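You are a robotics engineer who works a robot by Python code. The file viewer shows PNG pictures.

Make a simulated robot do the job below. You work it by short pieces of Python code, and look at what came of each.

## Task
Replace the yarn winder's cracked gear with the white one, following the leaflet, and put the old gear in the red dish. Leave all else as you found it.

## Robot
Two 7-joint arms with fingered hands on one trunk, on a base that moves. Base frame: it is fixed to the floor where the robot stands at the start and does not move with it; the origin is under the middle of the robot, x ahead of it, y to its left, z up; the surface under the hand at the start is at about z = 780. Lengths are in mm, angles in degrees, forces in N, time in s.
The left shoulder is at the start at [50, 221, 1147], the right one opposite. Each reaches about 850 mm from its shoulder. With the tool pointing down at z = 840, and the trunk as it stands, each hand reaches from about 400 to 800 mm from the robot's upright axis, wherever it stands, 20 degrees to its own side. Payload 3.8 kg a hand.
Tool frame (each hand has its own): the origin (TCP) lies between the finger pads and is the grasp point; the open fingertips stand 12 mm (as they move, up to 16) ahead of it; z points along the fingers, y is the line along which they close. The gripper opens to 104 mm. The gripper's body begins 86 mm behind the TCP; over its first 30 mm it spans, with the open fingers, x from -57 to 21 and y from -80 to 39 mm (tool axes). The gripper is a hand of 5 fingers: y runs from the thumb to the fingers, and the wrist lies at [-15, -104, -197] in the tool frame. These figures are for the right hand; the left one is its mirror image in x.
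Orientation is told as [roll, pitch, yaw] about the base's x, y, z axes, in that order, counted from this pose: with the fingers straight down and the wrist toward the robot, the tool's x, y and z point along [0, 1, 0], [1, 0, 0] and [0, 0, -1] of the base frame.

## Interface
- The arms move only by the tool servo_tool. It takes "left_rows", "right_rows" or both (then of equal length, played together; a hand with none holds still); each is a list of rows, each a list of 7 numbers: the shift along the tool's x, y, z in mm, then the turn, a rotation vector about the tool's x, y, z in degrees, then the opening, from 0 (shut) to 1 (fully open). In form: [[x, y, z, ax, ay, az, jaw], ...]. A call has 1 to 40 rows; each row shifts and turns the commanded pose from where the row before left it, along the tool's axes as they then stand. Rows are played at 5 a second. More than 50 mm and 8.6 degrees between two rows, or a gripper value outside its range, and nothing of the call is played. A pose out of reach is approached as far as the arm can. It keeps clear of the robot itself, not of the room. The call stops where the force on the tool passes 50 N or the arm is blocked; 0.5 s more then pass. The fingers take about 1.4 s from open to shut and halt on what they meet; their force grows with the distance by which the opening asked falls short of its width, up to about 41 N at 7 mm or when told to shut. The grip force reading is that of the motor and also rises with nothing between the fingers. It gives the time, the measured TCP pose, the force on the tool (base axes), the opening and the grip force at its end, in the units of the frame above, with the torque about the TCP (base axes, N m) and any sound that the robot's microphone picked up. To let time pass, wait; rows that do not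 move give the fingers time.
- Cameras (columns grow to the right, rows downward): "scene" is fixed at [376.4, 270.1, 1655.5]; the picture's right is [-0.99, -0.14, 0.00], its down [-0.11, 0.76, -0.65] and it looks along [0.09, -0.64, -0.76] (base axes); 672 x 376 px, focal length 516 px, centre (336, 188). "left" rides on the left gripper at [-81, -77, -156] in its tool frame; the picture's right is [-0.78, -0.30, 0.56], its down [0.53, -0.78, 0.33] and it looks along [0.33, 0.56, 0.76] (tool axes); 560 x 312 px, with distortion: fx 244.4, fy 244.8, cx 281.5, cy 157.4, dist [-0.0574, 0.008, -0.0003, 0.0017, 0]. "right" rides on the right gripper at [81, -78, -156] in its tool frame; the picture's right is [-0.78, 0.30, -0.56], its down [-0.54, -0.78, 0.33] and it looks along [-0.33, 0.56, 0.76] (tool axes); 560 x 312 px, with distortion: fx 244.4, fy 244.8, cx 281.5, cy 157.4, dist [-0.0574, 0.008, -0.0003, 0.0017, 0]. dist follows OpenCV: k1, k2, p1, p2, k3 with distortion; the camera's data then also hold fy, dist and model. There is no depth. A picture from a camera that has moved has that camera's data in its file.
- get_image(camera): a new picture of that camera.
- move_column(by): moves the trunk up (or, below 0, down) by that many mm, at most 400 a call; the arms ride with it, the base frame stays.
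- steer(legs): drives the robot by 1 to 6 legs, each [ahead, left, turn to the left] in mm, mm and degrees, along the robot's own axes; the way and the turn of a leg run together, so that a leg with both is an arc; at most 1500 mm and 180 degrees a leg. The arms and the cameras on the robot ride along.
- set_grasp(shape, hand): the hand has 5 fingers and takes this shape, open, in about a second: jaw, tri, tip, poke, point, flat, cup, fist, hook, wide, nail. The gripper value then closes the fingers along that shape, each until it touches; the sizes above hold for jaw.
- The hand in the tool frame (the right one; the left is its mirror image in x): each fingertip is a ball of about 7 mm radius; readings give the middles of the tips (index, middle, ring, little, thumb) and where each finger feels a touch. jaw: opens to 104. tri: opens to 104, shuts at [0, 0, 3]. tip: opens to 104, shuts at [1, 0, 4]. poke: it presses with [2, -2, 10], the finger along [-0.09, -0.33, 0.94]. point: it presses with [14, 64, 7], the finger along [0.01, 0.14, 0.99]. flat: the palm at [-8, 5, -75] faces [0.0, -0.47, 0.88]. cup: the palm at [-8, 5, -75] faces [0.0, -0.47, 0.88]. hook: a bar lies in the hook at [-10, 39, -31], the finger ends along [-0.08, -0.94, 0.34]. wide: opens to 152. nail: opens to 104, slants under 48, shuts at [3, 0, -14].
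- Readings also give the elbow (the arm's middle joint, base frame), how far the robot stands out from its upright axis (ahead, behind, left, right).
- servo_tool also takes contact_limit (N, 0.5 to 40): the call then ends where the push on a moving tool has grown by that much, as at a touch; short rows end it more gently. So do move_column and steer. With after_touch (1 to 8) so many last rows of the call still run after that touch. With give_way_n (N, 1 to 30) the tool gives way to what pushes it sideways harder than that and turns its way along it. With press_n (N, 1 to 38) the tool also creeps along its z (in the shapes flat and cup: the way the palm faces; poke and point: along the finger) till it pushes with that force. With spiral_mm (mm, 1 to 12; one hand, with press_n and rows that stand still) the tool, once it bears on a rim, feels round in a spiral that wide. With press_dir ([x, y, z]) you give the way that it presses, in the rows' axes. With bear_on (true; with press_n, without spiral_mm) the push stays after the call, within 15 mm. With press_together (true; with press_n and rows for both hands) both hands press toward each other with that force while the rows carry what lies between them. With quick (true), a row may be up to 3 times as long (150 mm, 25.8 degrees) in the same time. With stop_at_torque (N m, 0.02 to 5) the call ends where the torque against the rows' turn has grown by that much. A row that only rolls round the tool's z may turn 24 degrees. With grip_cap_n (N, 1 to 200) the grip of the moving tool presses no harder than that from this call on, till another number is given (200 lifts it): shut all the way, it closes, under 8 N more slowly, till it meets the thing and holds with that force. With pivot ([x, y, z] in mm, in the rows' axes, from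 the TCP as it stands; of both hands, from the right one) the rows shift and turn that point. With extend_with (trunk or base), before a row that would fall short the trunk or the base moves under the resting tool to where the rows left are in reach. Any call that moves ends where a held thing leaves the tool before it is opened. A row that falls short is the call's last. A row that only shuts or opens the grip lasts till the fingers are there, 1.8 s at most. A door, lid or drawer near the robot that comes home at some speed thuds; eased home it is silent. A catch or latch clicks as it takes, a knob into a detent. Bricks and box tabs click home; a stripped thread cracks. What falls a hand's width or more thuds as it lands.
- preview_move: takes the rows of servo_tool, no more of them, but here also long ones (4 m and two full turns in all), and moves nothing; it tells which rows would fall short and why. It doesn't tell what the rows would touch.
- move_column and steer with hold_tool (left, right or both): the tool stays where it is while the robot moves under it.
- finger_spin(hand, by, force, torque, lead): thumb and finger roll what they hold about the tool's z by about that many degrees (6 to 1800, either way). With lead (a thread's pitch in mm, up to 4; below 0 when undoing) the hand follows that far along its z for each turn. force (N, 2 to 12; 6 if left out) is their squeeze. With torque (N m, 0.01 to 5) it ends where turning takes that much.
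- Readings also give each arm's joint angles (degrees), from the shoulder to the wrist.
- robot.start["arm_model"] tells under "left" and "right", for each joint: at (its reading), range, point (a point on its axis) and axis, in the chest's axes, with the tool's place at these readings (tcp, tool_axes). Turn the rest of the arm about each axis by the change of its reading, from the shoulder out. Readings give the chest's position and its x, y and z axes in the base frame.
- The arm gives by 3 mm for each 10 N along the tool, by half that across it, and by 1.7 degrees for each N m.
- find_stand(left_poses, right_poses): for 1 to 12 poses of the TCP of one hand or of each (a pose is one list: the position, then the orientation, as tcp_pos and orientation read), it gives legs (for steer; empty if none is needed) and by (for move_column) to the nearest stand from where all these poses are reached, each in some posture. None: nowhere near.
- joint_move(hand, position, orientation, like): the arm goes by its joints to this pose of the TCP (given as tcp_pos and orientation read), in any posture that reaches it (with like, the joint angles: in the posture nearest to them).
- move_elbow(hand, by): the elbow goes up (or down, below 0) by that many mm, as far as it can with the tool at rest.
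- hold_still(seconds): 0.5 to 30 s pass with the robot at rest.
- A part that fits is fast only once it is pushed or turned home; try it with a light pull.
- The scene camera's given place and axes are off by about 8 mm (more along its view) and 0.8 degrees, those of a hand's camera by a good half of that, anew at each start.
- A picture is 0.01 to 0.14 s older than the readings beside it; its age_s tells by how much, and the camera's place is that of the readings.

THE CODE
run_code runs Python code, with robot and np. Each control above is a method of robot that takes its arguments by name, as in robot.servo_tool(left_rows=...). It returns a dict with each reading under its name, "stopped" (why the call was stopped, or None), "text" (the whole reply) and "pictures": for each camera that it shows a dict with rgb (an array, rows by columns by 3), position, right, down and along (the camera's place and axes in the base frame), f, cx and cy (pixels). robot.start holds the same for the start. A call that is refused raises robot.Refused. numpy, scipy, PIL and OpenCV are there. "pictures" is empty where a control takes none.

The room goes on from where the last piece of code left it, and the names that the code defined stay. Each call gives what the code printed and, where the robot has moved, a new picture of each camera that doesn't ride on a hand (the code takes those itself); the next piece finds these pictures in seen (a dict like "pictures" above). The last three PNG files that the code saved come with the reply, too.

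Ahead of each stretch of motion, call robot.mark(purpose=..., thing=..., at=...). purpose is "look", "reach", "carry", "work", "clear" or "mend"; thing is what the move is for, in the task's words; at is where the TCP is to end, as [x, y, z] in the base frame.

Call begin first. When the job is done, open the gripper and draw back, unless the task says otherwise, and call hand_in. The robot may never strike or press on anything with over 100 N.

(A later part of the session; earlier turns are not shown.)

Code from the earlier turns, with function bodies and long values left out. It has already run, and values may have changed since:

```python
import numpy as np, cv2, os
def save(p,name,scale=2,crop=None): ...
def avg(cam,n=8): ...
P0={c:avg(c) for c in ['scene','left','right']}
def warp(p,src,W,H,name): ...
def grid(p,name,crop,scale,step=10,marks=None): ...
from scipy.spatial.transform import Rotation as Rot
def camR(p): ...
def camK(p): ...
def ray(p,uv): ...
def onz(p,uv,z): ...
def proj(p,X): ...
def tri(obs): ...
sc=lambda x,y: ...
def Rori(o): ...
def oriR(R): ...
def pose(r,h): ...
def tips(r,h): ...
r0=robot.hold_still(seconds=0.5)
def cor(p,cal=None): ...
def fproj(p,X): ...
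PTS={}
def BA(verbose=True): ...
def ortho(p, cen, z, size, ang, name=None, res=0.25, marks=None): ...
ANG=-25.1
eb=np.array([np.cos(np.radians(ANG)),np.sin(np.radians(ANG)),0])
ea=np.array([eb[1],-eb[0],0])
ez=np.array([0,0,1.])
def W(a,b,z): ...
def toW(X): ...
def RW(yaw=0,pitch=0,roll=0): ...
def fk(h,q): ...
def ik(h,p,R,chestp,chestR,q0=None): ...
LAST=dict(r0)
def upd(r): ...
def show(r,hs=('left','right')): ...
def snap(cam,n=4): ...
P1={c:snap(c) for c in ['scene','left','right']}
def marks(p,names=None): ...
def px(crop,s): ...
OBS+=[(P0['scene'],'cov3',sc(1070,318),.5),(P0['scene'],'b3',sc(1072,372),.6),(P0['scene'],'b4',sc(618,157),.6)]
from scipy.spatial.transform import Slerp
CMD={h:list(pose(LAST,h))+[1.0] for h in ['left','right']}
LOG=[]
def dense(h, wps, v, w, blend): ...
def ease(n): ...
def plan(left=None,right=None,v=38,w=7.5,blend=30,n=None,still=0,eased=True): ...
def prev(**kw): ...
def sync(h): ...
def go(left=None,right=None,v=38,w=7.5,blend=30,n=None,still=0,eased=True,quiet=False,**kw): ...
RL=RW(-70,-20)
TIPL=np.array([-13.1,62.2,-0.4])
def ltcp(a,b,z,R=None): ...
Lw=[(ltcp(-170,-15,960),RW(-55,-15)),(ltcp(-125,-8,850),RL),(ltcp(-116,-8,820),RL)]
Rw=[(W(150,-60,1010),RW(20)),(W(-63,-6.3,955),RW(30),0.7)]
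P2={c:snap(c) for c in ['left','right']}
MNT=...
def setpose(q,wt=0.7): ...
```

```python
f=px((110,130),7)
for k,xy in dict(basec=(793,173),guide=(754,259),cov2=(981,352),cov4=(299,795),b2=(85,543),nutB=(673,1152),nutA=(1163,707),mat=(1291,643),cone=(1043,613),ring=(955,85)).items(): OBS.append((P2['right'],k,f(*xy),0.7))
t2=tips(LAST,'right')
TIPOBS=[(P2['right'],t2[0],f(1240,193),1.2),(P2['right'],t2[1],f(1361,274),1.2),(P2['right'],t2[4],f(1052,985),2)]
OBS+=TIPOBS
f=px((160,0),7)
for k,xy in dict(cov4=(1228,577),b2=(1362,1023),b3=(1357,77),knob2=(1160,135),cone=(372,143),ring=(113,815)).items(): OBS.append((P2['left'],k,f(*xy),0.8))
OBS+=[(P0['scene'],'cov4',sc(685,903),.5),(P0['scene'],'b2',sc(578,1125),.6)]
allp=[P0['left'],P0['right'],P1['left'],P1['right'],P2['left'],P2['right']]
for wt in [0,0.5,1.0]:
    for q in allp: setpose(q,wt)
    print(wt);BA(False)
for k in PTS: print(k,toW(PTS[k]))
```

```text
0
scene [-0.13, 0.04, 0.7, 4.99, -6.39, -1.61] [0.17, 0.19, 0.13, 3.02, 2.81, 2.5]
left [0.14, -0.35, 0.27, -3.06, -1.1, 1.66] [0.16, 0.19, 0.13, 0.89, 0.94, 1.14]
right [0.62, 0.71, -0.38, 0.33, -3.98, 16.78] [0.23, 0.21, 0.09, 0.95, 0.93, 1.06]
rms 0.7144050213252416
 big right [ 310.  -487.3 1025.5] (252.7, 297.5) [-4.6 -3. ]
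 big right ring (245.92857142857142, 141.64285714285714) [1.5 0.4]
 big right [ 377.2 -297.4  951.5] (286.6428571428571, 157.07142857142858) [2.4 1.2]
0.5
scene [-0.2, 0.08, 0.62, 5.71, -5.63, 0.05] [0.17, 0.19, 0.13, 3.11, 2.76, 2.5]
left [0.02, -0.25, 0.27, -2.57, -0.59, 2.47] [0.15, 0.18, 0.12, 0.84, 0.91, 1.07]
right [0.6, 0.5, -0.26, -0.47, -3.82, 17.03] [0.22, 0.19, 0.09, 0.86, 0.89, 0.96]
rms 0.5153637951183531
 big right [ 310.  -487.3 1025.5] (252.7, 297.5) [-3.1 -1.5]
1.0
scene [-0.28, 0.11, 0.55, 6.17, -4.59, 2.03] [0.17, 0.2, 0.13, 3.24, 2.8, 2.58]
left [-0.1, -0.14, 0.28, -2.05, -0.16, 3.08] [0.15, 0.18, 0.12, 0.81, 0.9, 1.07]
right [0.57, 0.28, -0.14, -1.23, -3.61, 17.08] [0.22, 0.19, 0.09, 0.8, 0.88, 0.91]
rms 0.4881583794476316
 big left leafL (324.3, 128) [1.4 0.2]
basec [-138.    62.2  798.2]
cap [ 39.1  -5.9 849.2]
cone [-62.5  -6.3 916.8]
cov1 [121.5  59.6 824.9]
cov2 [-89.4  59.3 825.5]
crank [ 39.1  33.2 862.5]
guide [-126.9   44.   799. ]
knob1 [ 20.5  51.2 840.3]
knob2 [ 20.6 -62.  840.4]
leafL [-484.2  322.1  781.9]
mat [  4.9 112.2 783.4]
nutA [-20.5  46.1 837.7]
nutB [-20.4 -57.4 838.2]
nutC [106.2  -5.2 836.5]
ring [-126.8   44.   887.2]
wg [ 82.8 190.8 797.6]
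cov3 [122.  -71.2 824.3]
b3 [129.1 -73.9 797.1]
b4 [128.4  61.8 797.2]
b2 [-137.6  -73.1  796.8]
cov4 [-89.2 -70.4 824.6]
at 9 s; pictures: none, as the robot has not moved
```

```python
for q in allp: setpose(q,0.8)
BA(False)
def snap(cam,n=4):
    p=avg(cam,n);p['cam']=cam;p['rd']=dict(LAST);return setpose(p,0.8)
def stillrows(h,n,j=None):
    if j is not None: CMD[h][2]=j
    return [[0,0,0,0,0,0,float(CMD[h][2])]]*n
def down(h): return [float(x) for x in CMD[h][1].T@np.array([0,0,-1.])]
robot.mark(purpose='work',thing='winder base (hold it down)',at=ltcp(-116,-8,805).tolist())
r=upd(robot.servo_tool(left_rows=stillrows('left',11),press_n=20,press_dir=down('left'),bear_on=True));show(r,['left']);sync('left')
print(toW(tips(r,'left')[0]))
robot.mark(purpose='reach',thing='cone',at=W(-62.6,-6.2,899).tolist())
r=go(right=[(W(-62.0,-6.2,899),RW(30),0.62)],v=20)
show(r,['left']);print(LAST['right_fingertips'])
Q={c:snap(c) for c in ['left','right']}
for h in Q: grid(Q[h],h+'.png',(100,0,420,312),4,step=20,marks=marks(Q[h]))
```

```text
scene [-0.25, 0.1, 0.58, 6.02, -5.04, 1.18] [0.17, 0.2, 0.12, 3.18, 2.77, 2.54]
left [-0.05, -0.18, 0.28, -2.26, -0.32, 2.85] [0.15, 0.18, 0.12, 0.82, 0.9, 1.06]
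right [0.58, 0.37, -0.19, -0.93, -3.7, 17.08] [0.22, 0.19, 0.09, 0.81, 0.88, 0.92]
rms 0.472004603916511
t 11.4 stopped: None
  left W [-176.1  -15.2  775.1] ori [  0.  -22.9 -69.6] F [1.8, 6.1, 20.7] [0.66, 4.88, 10.56] M [-1.36, 0.43, -0.08] w 0.1 gf 0.0
   | left_still pressing with: 20
   | left_touch: [[-14.9, 66.2, 1.1], -, -, -, -]
   | left joints allow a turn about the tool's z of: [160.0, -130.0]
[-113.4   -8.3  802.8]
t 13.4 stopped: None
  right W [-61.2  -7.9 899.7] ori [-0.2 -0.1 29.7] F [0.7, 0.3, -0.6]  M [0.03, 0.03, 0.03] w 64.3 gf 0.1
   | left_still pressing with: 20
   | left_touch: [[-14.3, 62.5, 2.6], -, -, -, -]
   | right joints allow a turn about the tool's z of: [60.0, -180.0]
   meas-cmd right [ 0.8 -1.7  0.7] [0.19, -0.12, -0.3]
t 13.4 stopped: None
  left W [-173.7  -15.8  779.2] ori [ -0.1 -23.1 -69.6] F [-0.3, 2.7, 21.3]  M [-1.29, 0.42, -0.06] w 0.1 gf 0.0
   | left_still pressing with: 20
   | left_touch: [[-14.3, 62.5, 2.6], -, -, -, -]
   | right joints allow a turn about the tool's z of: [60.0, -180.0]
[[9.6, 40.1, 3.5], [-8.8, 38.1, 3.8], [-24.7, -6.1, -55.3], [-36.4, -8.6, -62.3], [0.4, -40.0, 3.3]]
at 13 s; pictures: scene, left.png, right.png
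```

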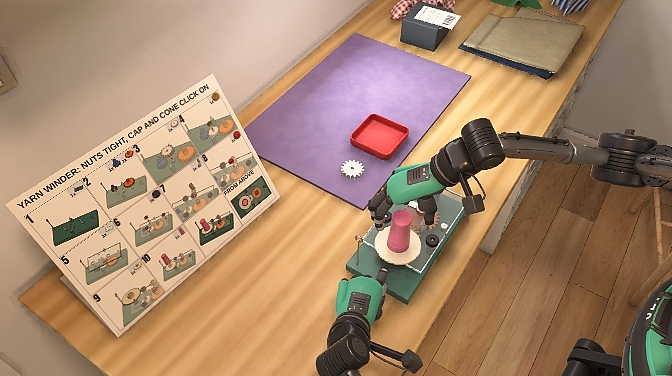

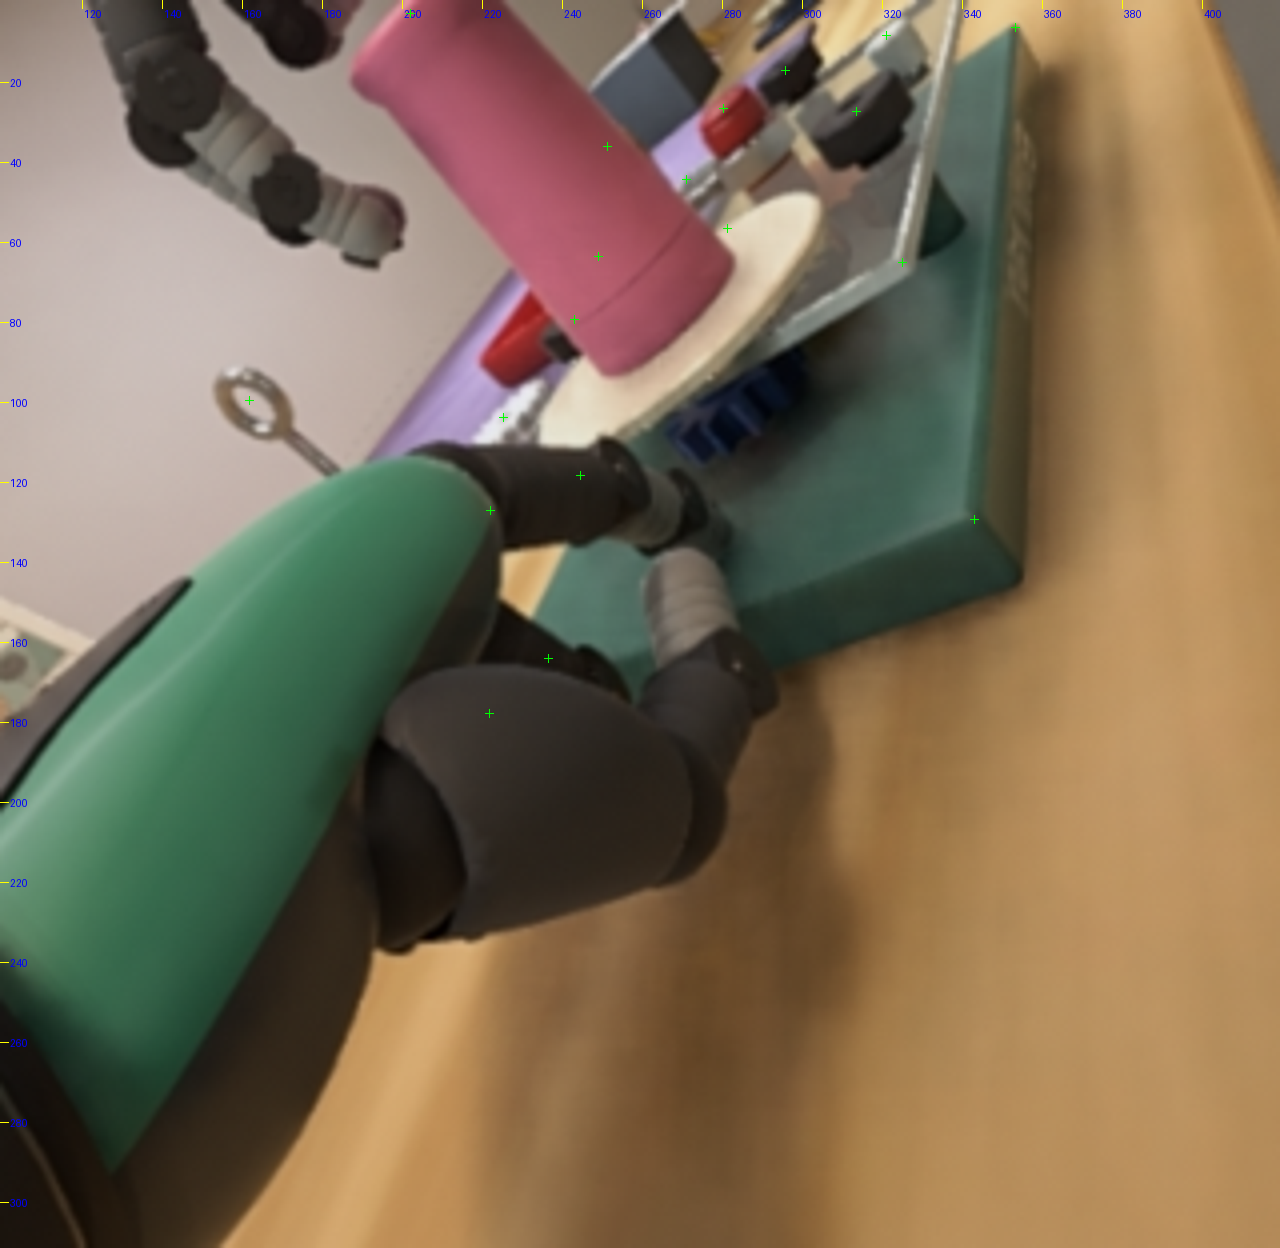

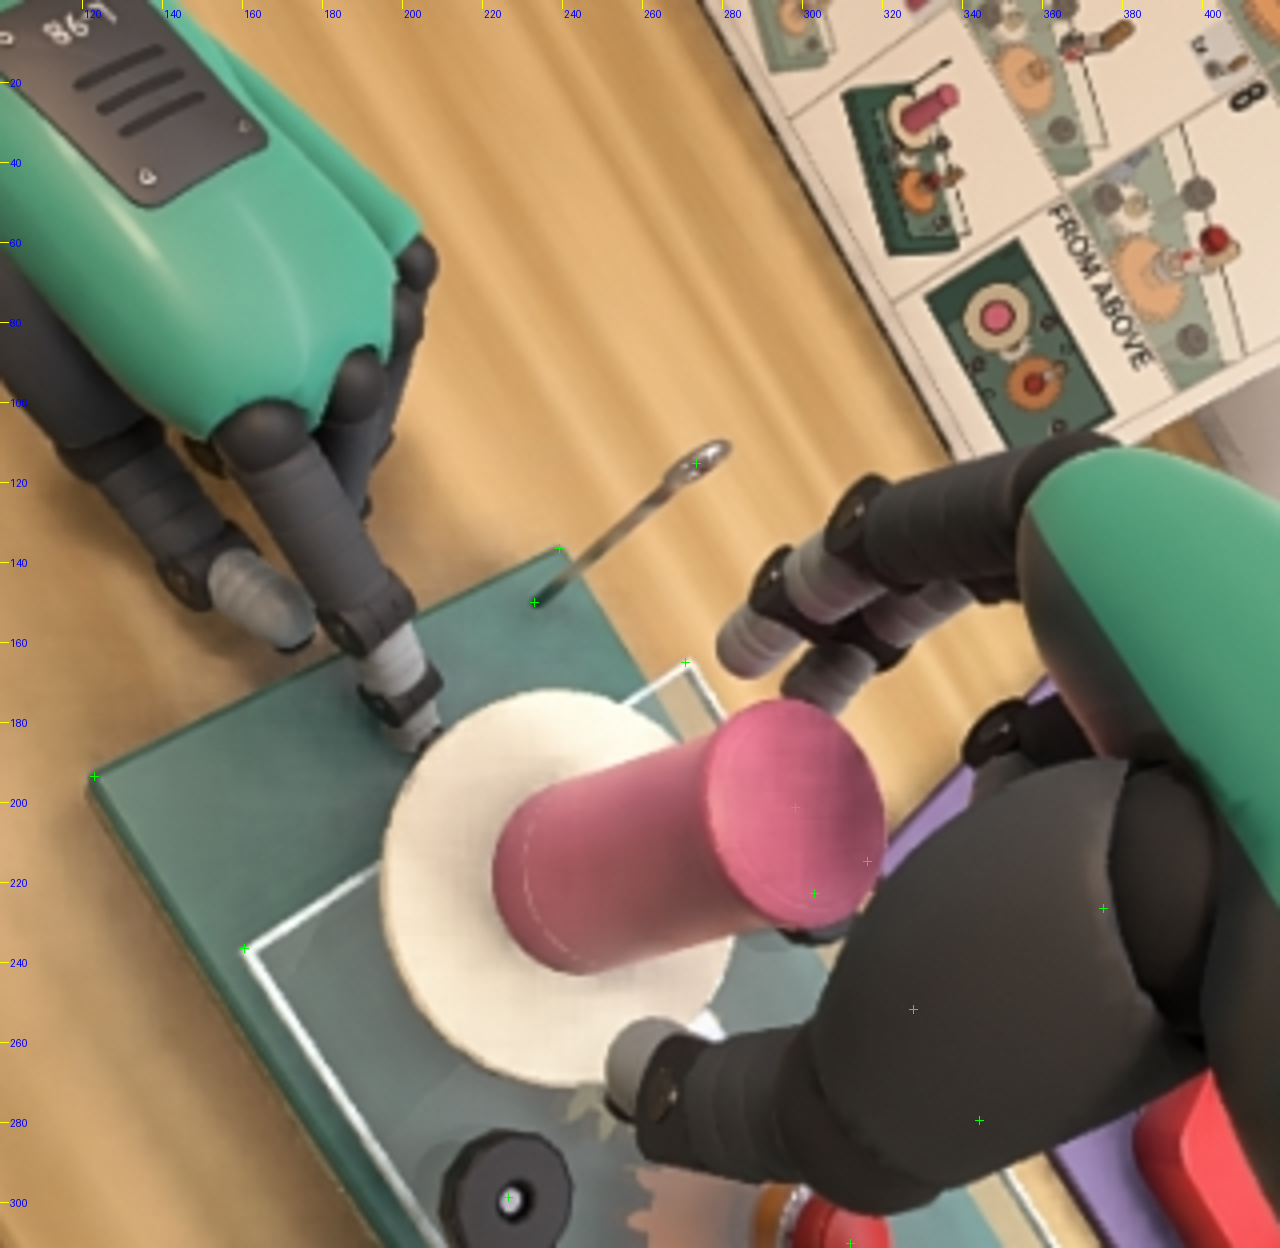

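```python
def grip(h,j,cap=None,n=1,**kw):
    if cap is not None: kw['grip_cap_n']=cap
    r=upd(robot.servo_tool(**{h+'_rows':stillrows(h,n,j)},**kw));show(r,[h]);print('   tips',r[h+'_fingertips']);return r
REC={}
def rec(name,h='right'):
    REC[name]=dict(cmd=[np.copy(x) for x in CMD[h]],rd=dict(LAST),pic=snap(h),other=snap('left' if h=='right' else 'right'))
    return REC[name]
def rel(h,da=0,db=0,dz=0,j=None,yaw=0): return (CMD[h][0]+da*ea+db*eb+dz*ez,Rot.from_euler('z',yaw,degrees=True).as_matrix()@CMD[h][1],j)
robot.mark(purpose='work',thing='cone (pull off)',at=W(-62,-6.2,915).tolist())
grip('right',0,25,n=2)
rec('cone_on')
r=go(right=[rel('right',dz=14)],v=2.5,eased=False,contact_limit=20)
show(r,['left'])
rec('cone_pulled')
grid(REC['cone_pulled']['pic'],'a.png',(180,110,400,312),5,step=20)
grid(REC['cone_pulled']['other'],'b.png',(160,0,380,170),6,step=20)
```

```text
t 15.7 stopped: None
  right W [-60.9  -7.6 899.9] ori [-0.2 -0.1 29.8] F [-0.3, 0.2, 0.0] [0.27, -0.14, 0.23] M [0.03, -0.01, 0.01] w 23.8 gf 25.2
   | left_still pressing with: 20
   | left_touch: [[-13.6, 61.5, 2.4], -, -, -, -]
   | right_touch: [[7.2, 15.7, 4.9], [-6.9, 15.6, 5.8], -, -, [0.5, -18.2, 3.9]]
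   | right joints allow a turn about the tool's z of: [60.0, -180.0]
   tips [[8.4, 20.2, 3.8], [-8.3, 20.4, 3.9], [-25.1, -7.2, -61.5], [-36.3, -8.7, -67.6], [-0.3, -22.6, 2.5]]
t 17.4 stopped: None
  right W [-61.4  -8.5 914. ] ori [-0.2 -0.1 29.8] F [-0.4, 0.3, -1.4]  M [0.0, 0.0, -0.01] w 23.7 gf 25.0
   | left_still pressing with: 20
   | left_touch: [[-12.6, 60.8, 4.4], -, -, -, -]
   | right_touch: [[8.0, 16.0, 5.1], [-7.2, 15.8, 5.5], -, -, [0.0, -17.9, 3.1]]
   | right joints allow a turn about the tool's z of: [60.0, -180.0]
   meas-cmd right [ 0.6 -2.3  1. ] [0.19, -0.12, -0.2]
t 17.4 stopped: None
  left W [-173.3  -15.7  780. ] ori [  0.  -22.9 -69.7] F [0.9, -0.1, 21.5]  M [-1.19, 0.39, 0.01] w 0.1 gf 0.0
   | left_still pressing with: 20
   | left_touch: [[-12.6, 60.8, 4.4], -, -, -, -]
   | right_touch: [[8.0, 16.0, 5.1], [-7.2, 15.8, 5.5], -, -, [0.0, -17.9, 3.1]]
   | right joints allow a turn about the tool's z of: [60.0, -180.0]
at 17 s; pictures: scene, a.png, b.png
```

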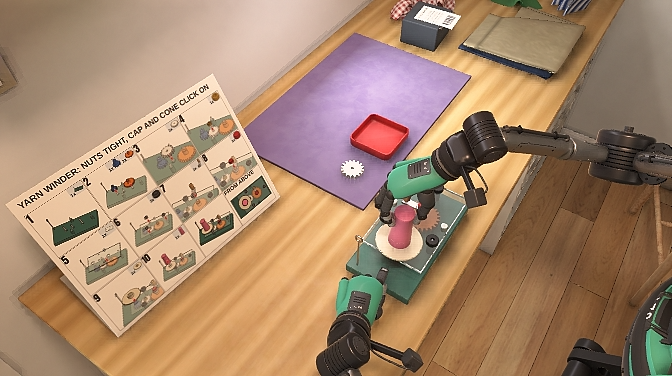

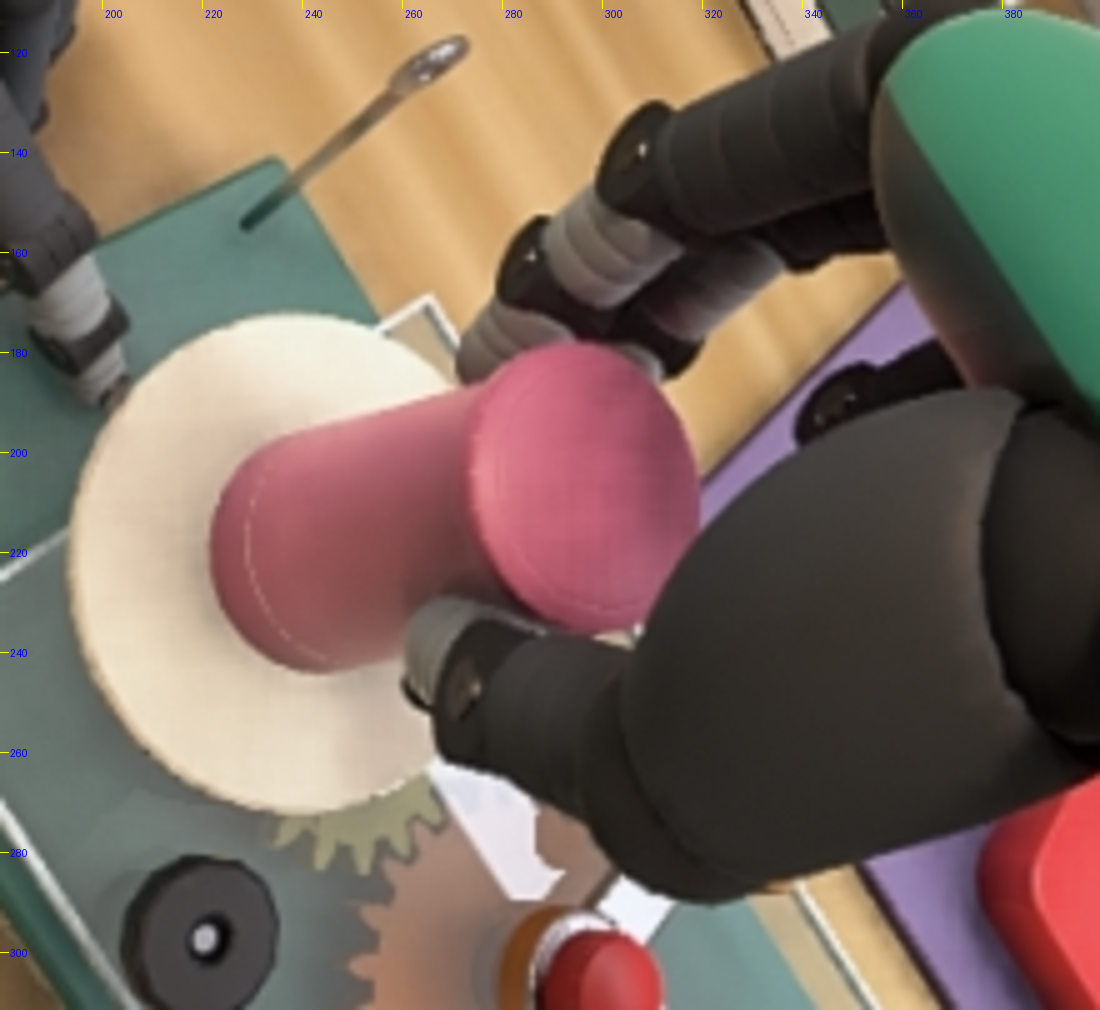

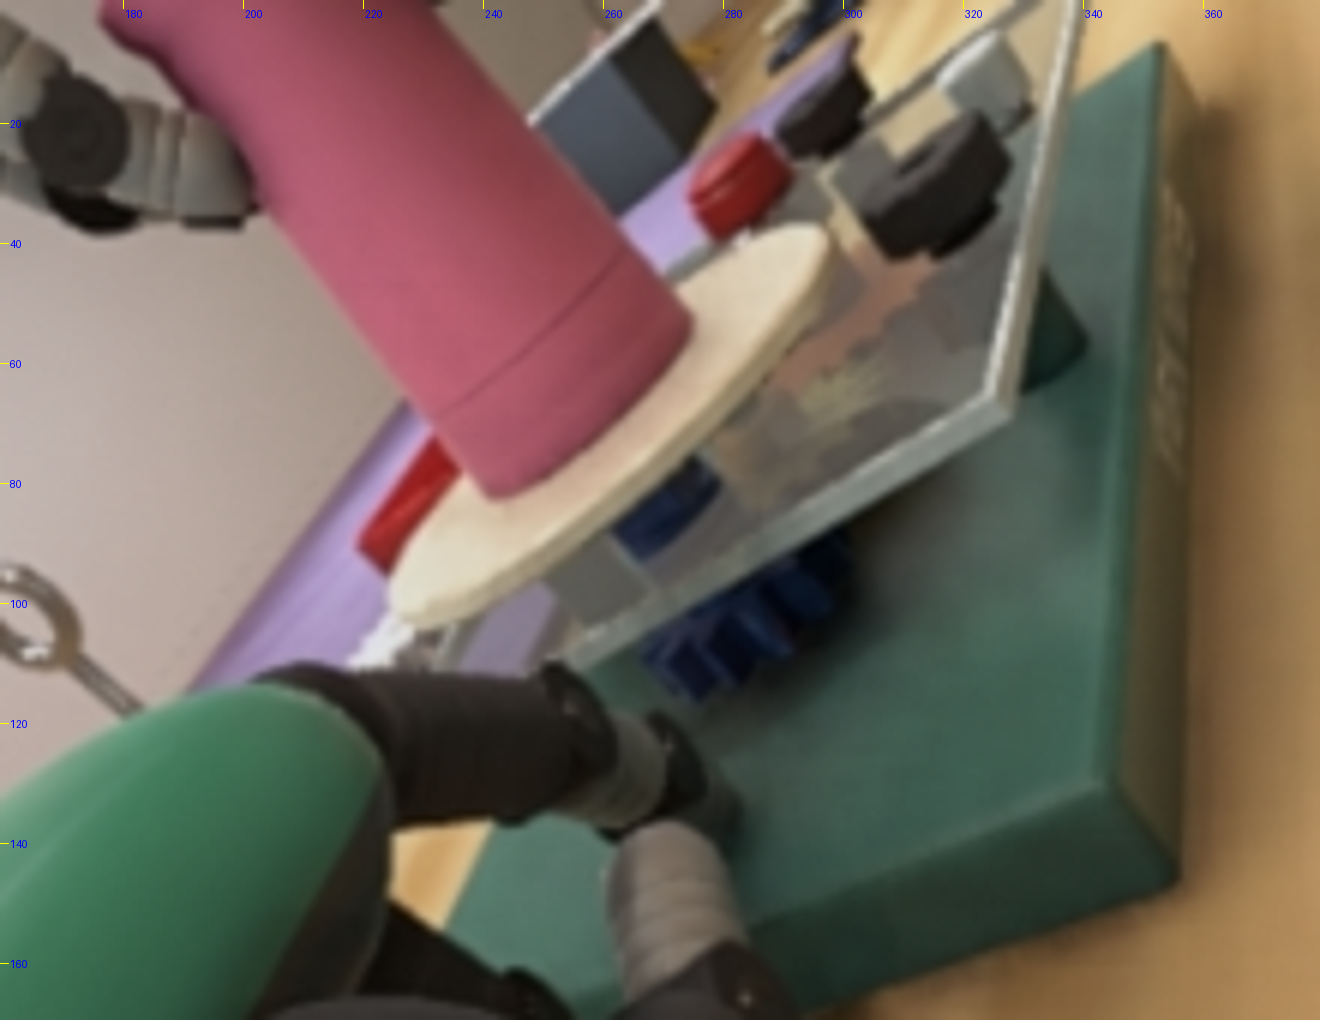

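```python
STO={'cone':(350,20)}
robot.mark(purpose='carry',thing='cone with disc',at=W(350,20,853).tolist())
r=go(right=[(W(-62,-6.2,965),),(W(30,0,975),),(W(350,20,950),),(W(350,20,868),)],v=36,blend=35)
q=snap('right');ql=snap('left')
grid(q,'a.png',(100,100,400,312),4,step=20)
grid(ql,'b.png',(200,0,360,130),9,step=10)
```

```text
t 21.6 stopped: None
  right W [351.5  18.4 868.9] ori [-0.2 -0.1 29.8] F [-0.6, 0.5, -0.7]  M [-0.02, -0.05, -0.01] w 23.7 gf 24.9
   | left_still pressing with: 20
   | left_touch: [[-13.8, 61.9, 3.6], -, -, -, -]
   | right_touch: [[7.5, 16.4, 4.5], [-7.0, 16.1, 5.8], -, -, [0.9, -17.7, 2.8]]
   | right joints allow a turn about the tool's z of: [180.0, -50.0]
   meas-cmd right [ 1.5 -1.6  0.9] [0.19, -0.12, -0.2]
at 22 s; pictures: scene, a.png, b.png
```

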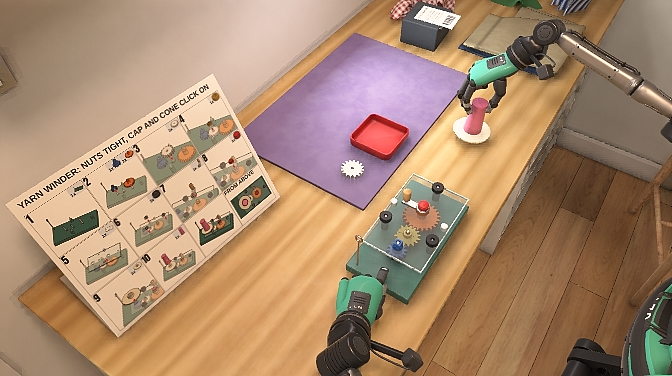

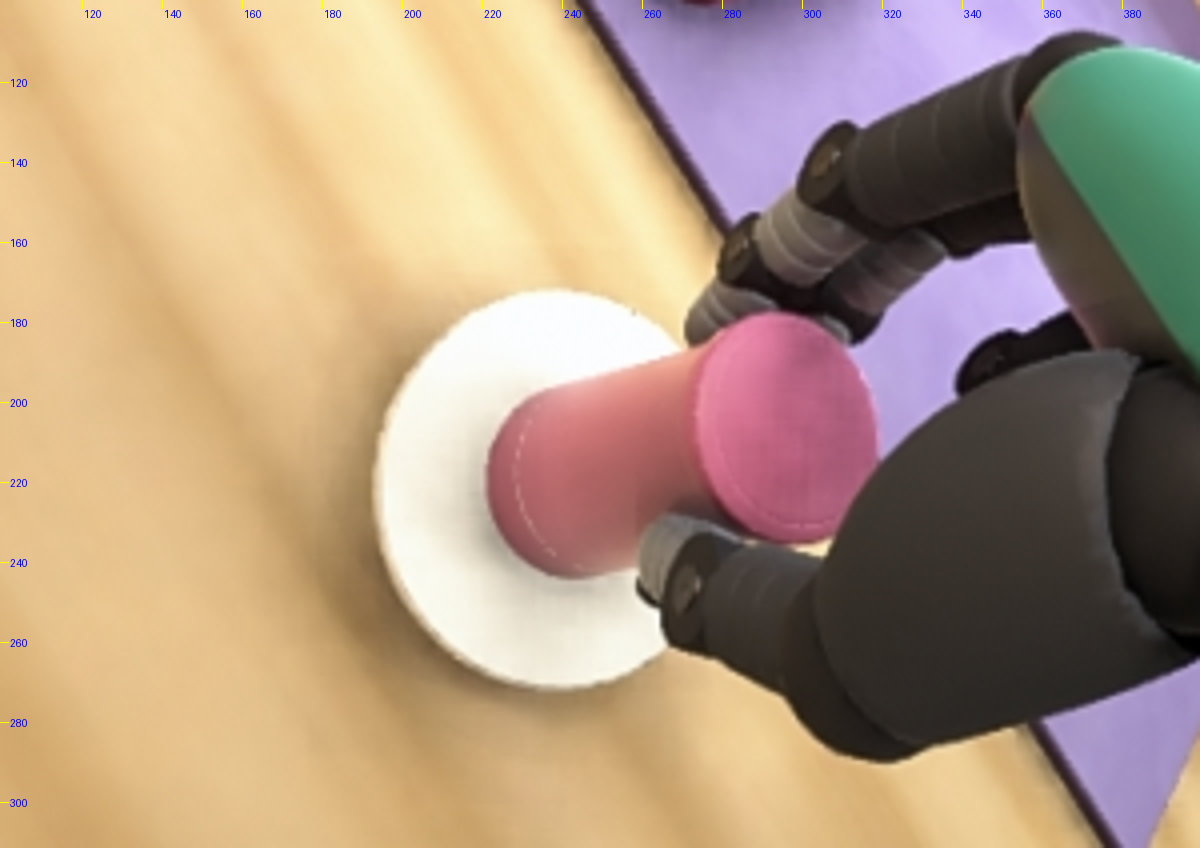

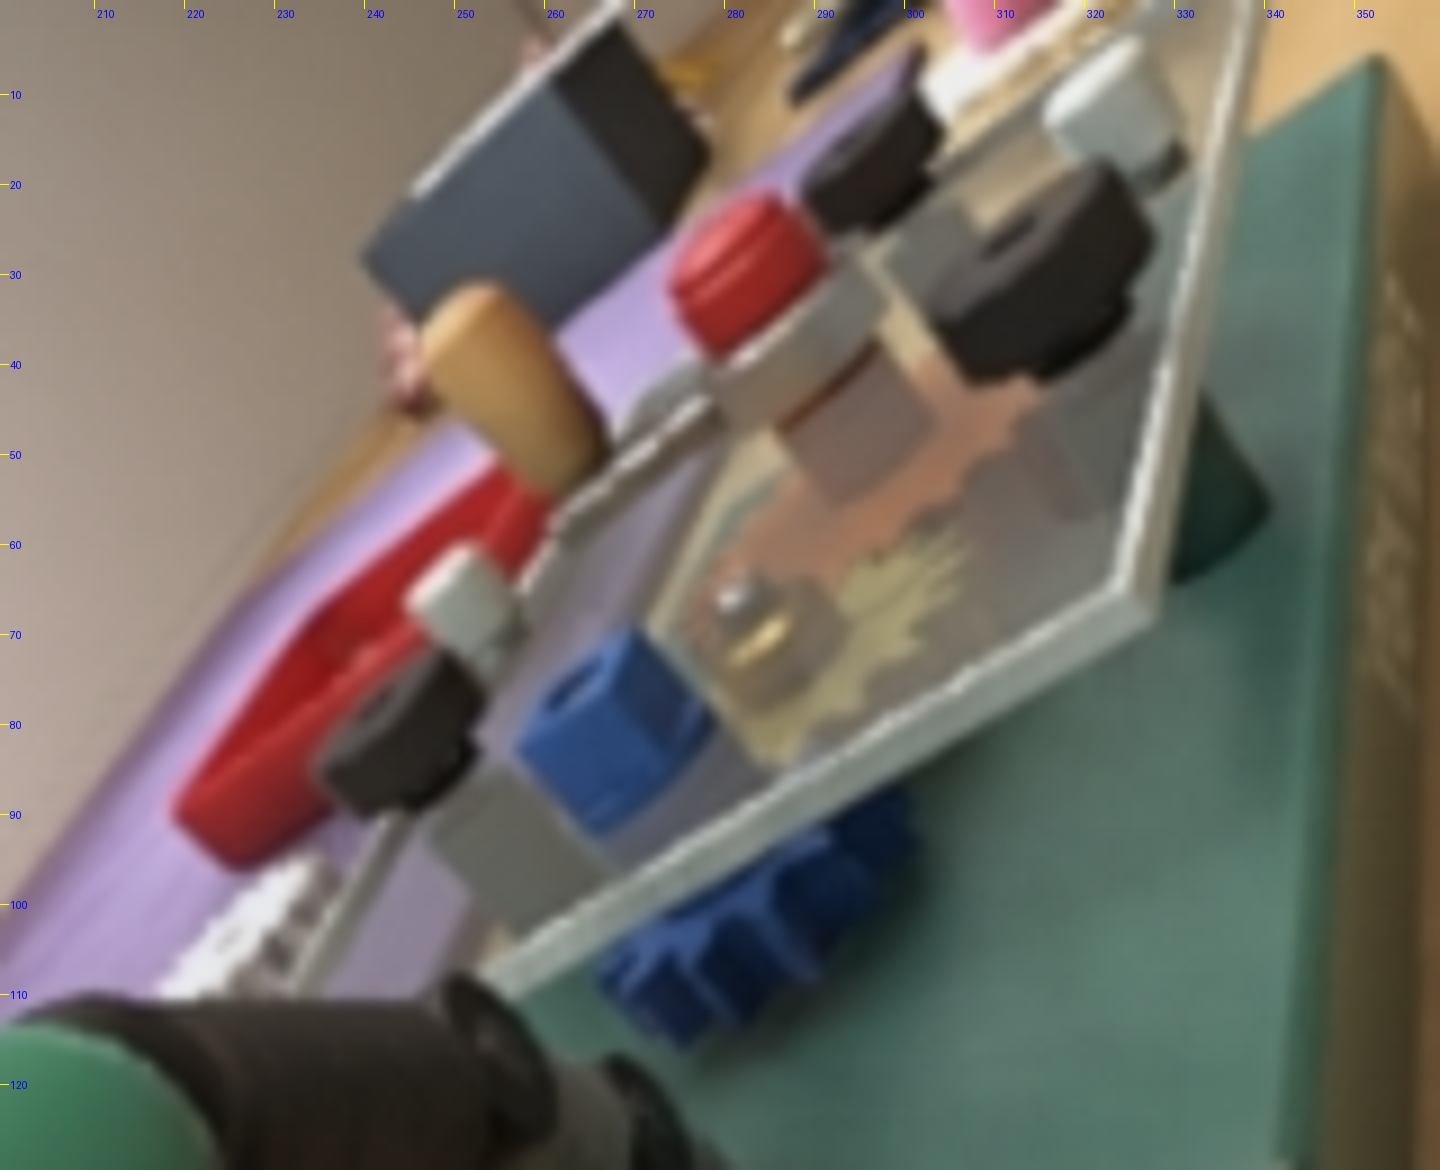

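```python
def nudge(h,g=0.4):
    p,R=pose(LAST,h)
    CMD[h][0]=CMD[h][0]+g*(p-CMD[h][0])
    CMD[h][1]=Rot.from_rotvec(g*Rot.from_matrix(R@CMD[h][1].T).as_rotvec()).as_matrix()@CMD[h][1]
CMD['right'][0]=CMD['right'][0]+1.0*ea-1.7*eb+0.85*ez
CMD['right'][1]=pose(LAST,'right')[1]
r=go(right=[rel('right',dz=-22)],v=2,eased=False,contact_limit=2.5)
rec('cone_down')
```

```text
t 24.4 stopped: stopped in row 11 (right hand): the force on the tool changed by as much as was asked; the commanded pose now lies on the row's line, as far along as the tool got
  right W [351.4  18.6 850.9] ori [-0.2  0.  29.8] F [-0.5, -0.2, -0.5]  M [0.01, 0.04, 0.01] w 23.6 gf 25.1
   | left_still pressing with: 20
   | left_touch: [[-13.7, 60.9, 3.1], -, -, -, -]
   | right_touch: [[6.7, 15.4, 5.3], [-6.5, 15.3, 4.7], -, -, [-0.1, -17.9, 3.6]]
   | right joints allow a turn about the tool's z of: [180.0, -40.0]
   | stopped in row 11 (right hand): the force on the tool changed by as much as was asked; the commanded pose now lies on the row's line, as far along as the tool got
   meas-cmd right [0.4 0.3 4. ] [-0.09, -0.05, -0.0]
at 24 s; pictures: scene
```

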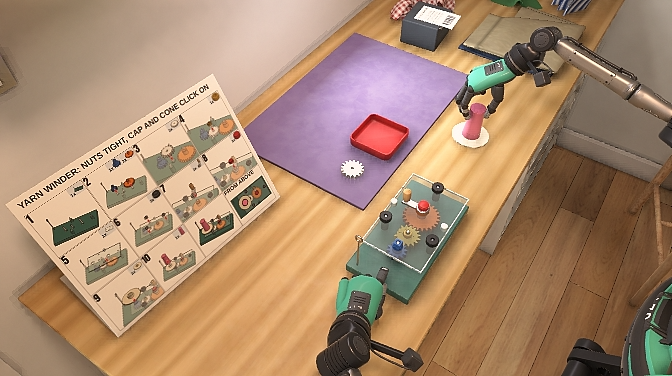

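```python
def go(left=None,right=None,v=38,w=7.5,blend=30,n=None,still=0,eased=True,quiet=False,filt=True,**kw):
    starts={h:[np.copy(x) for x in CMD[h]] for h in CMD}
    D={h:dense(h,x,v,w,blend) for h,x in (('left',left),('right',right)) if x}
    rows,ends=plan(left,right,v,w,blend,n,still,eased)
    r=upd(robot.servo_tool(**rows,**kw))
    if not quiet: show(r,tuple(ends))
    for h in ends:
        p,R=pose(r,h);CMD[h]=ends[h]
        if r.get('stopped'):
            at,T=D[h];best=None
            for t in np.linspace(0,T,400):
                a=at(t);c=np.linalg.norm(a[0]-p)+2*np.degrees(Rot.from_matrix(a[1].T@R).magnitude())
                if best is None or c<best[0]: best=(c,a)
            CMD[h]=list(best[1])
        e=p-CMD[h][0];er=np.degrees(Rot.from_matrix(R@CMD[h][1].T).as_rotvec())
        if not quiet: print('   meas-cmd',h,np.array([e@ea,e@eb,e[2]]),np.round([er@ea,er@eb,er[2]],2).tolist())
        if 'press_n' in kw or 'give_way_n' in kw: sync(h)
        elif filt and not r.get('stopped') and np.linalg.norm(r[h+'_ft_force'])<3:
            nudge(h,0.4 if np.linalg.norm(e)<2.5 else 1.0)
    return r
def show(r,hs=('left','right')):
    print('t',r.get('time'),'stopped:',r.get('stopped'))
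    for h in hs:
        if h+'_tcp_pos' in r:
            o=np.array(r[h+'_orientation'])-[0,0,ANG]
            print(' ',h,'W',toW(r[h+'_tcp_pos']),'ori',o,'F',r.get(h+'_ft_force'),r.get(h+'_mean force',''),'M',r.get(h+'_moment'),'w',r.get(h+'_gripper_width'),'gf',r.get(h+'_finger_force'))
    for l in r['text'].split('\n'):
        k=l.split(':')[0]
        if l==r.get('stopped'): continue
        if (k.startswith('left') and 'left' not in hs and 'pressing' not in k) or (k.startswith('right') and 'right' not in hs): continue
        if not any(k.endswith(s) for s in ['time','_tcp_pos','_orientation','_ft_force','_mean force','_moment','_gripper_width','_finger_force','_shape','_fingertips','_joint angles','_elbow','(down, up)','heading','stands out','chest position','chest axes']): print('   |',l)
CMD['right'][0]=W(351.1,18.4,850.9)
robot.mark(purpose='clear',thing='cone with disc',at=W(350,20,900).tolist())
grip('right',0.56)
rec('cone_rel')
RL2=RW(-70,-10)
sync('left')
Lw=[(ltcp(-118,-10,862),RL),(ltcp(-75,-26,872,RL2),RL2),(ltcp(-42,-32,852,RL2),RL2)]
Rw=[(W(351,18.4,905),None,0.56),(W(250,0,925),RW(40),0.5),(W(60,-8,905),RW(60),0.42),(W(39.1,-5.9,872),RW(60),0.40)]
prev(left=Lw,right=Rw)
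robot.mark(purpose='reach',thing='red cap',at=W(39.1,-5.9,846).tolist())
r=go(left=Lw,right=Rw,blend=25)
print(toW(tips(r,'left')[0]))
P3={c:snap(c) for c in ['left','right']}
grid(P3['right'],'a.png',(100,60,400,312),5,step=20,marks=marks(P3['right']))
grid(P3['left'],'b.png',(180,0,460,220),5,step=20,marks=marks(P3['left']))
```

```text
t 26.1 stopped: None
  right W [351.6  18.2 850.8] ori [-0.2 -0.1 29.8] F [-0.3, 0.0, -0.4] [0.33, 0.24, 0.14] M [-0.04, -0.03, -0.01] w 58.7 gf 0.1
   | left_still pressing with: 20
   | right joints allow a turn about the tool's z of: [180.0, -40.0]
   tips [[9.1, 36.5, 4.5], [-8.9, 35.7, 3.5], [-25.2, -7.2, -56.0], [-36.9, -9.2, -63.2], [0.0, -37.9, 2.3]]
13 rows: every row is in reach
left fingertips at the last pose, as now bent (base frame): [[301.0, -319.0, 831.0], [332.0, -246.0, 879.0], [347.0, -243.0, 885.0], [359.0, -244.0, 889.0], [301.0, -284.0, 854.0]]
right fingertips at the last pose, as now bent (base frame): [[316.0, -374.0, 869.0], [327.0, -388.0, 869.0], [301.0, -427.0, 929.0], [307.0, -437.0, 936.0], [261.0, -424.0, 870.0]]
t 29.8 stopped: None
  left W [-102.1  -42.5  824.8] ori [  0.1  -7.6 -70.2] F [0.2, 2.2, 3.8]  M [-0.24, 0.07, -0.02] w 96.1 gf 0.0
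  right W [ 38.1  -6.  873.3] ori [ 0.   0.1 59.9] F [0.2, -0.1, 0.5]  M [-0.01, -0.01, 0.03] w 39.7 gf 0.0
   | left joints allow a turn about the tool's z of: [170.0, -120.0]
   | right joints allow a turn about the tool's z of: [180.0, -150.0]
   meas-cmd left [  1.9  -1.9 -16. ] [-0.72, 2.29, -0.18]
   meas-cmd right [-1.  -0.1  1.3] [-0.05, -0.09, -0.1]
[-38.4 -34.2 833.9]
at 30 s; pictures: scene, a.png, b.png
```

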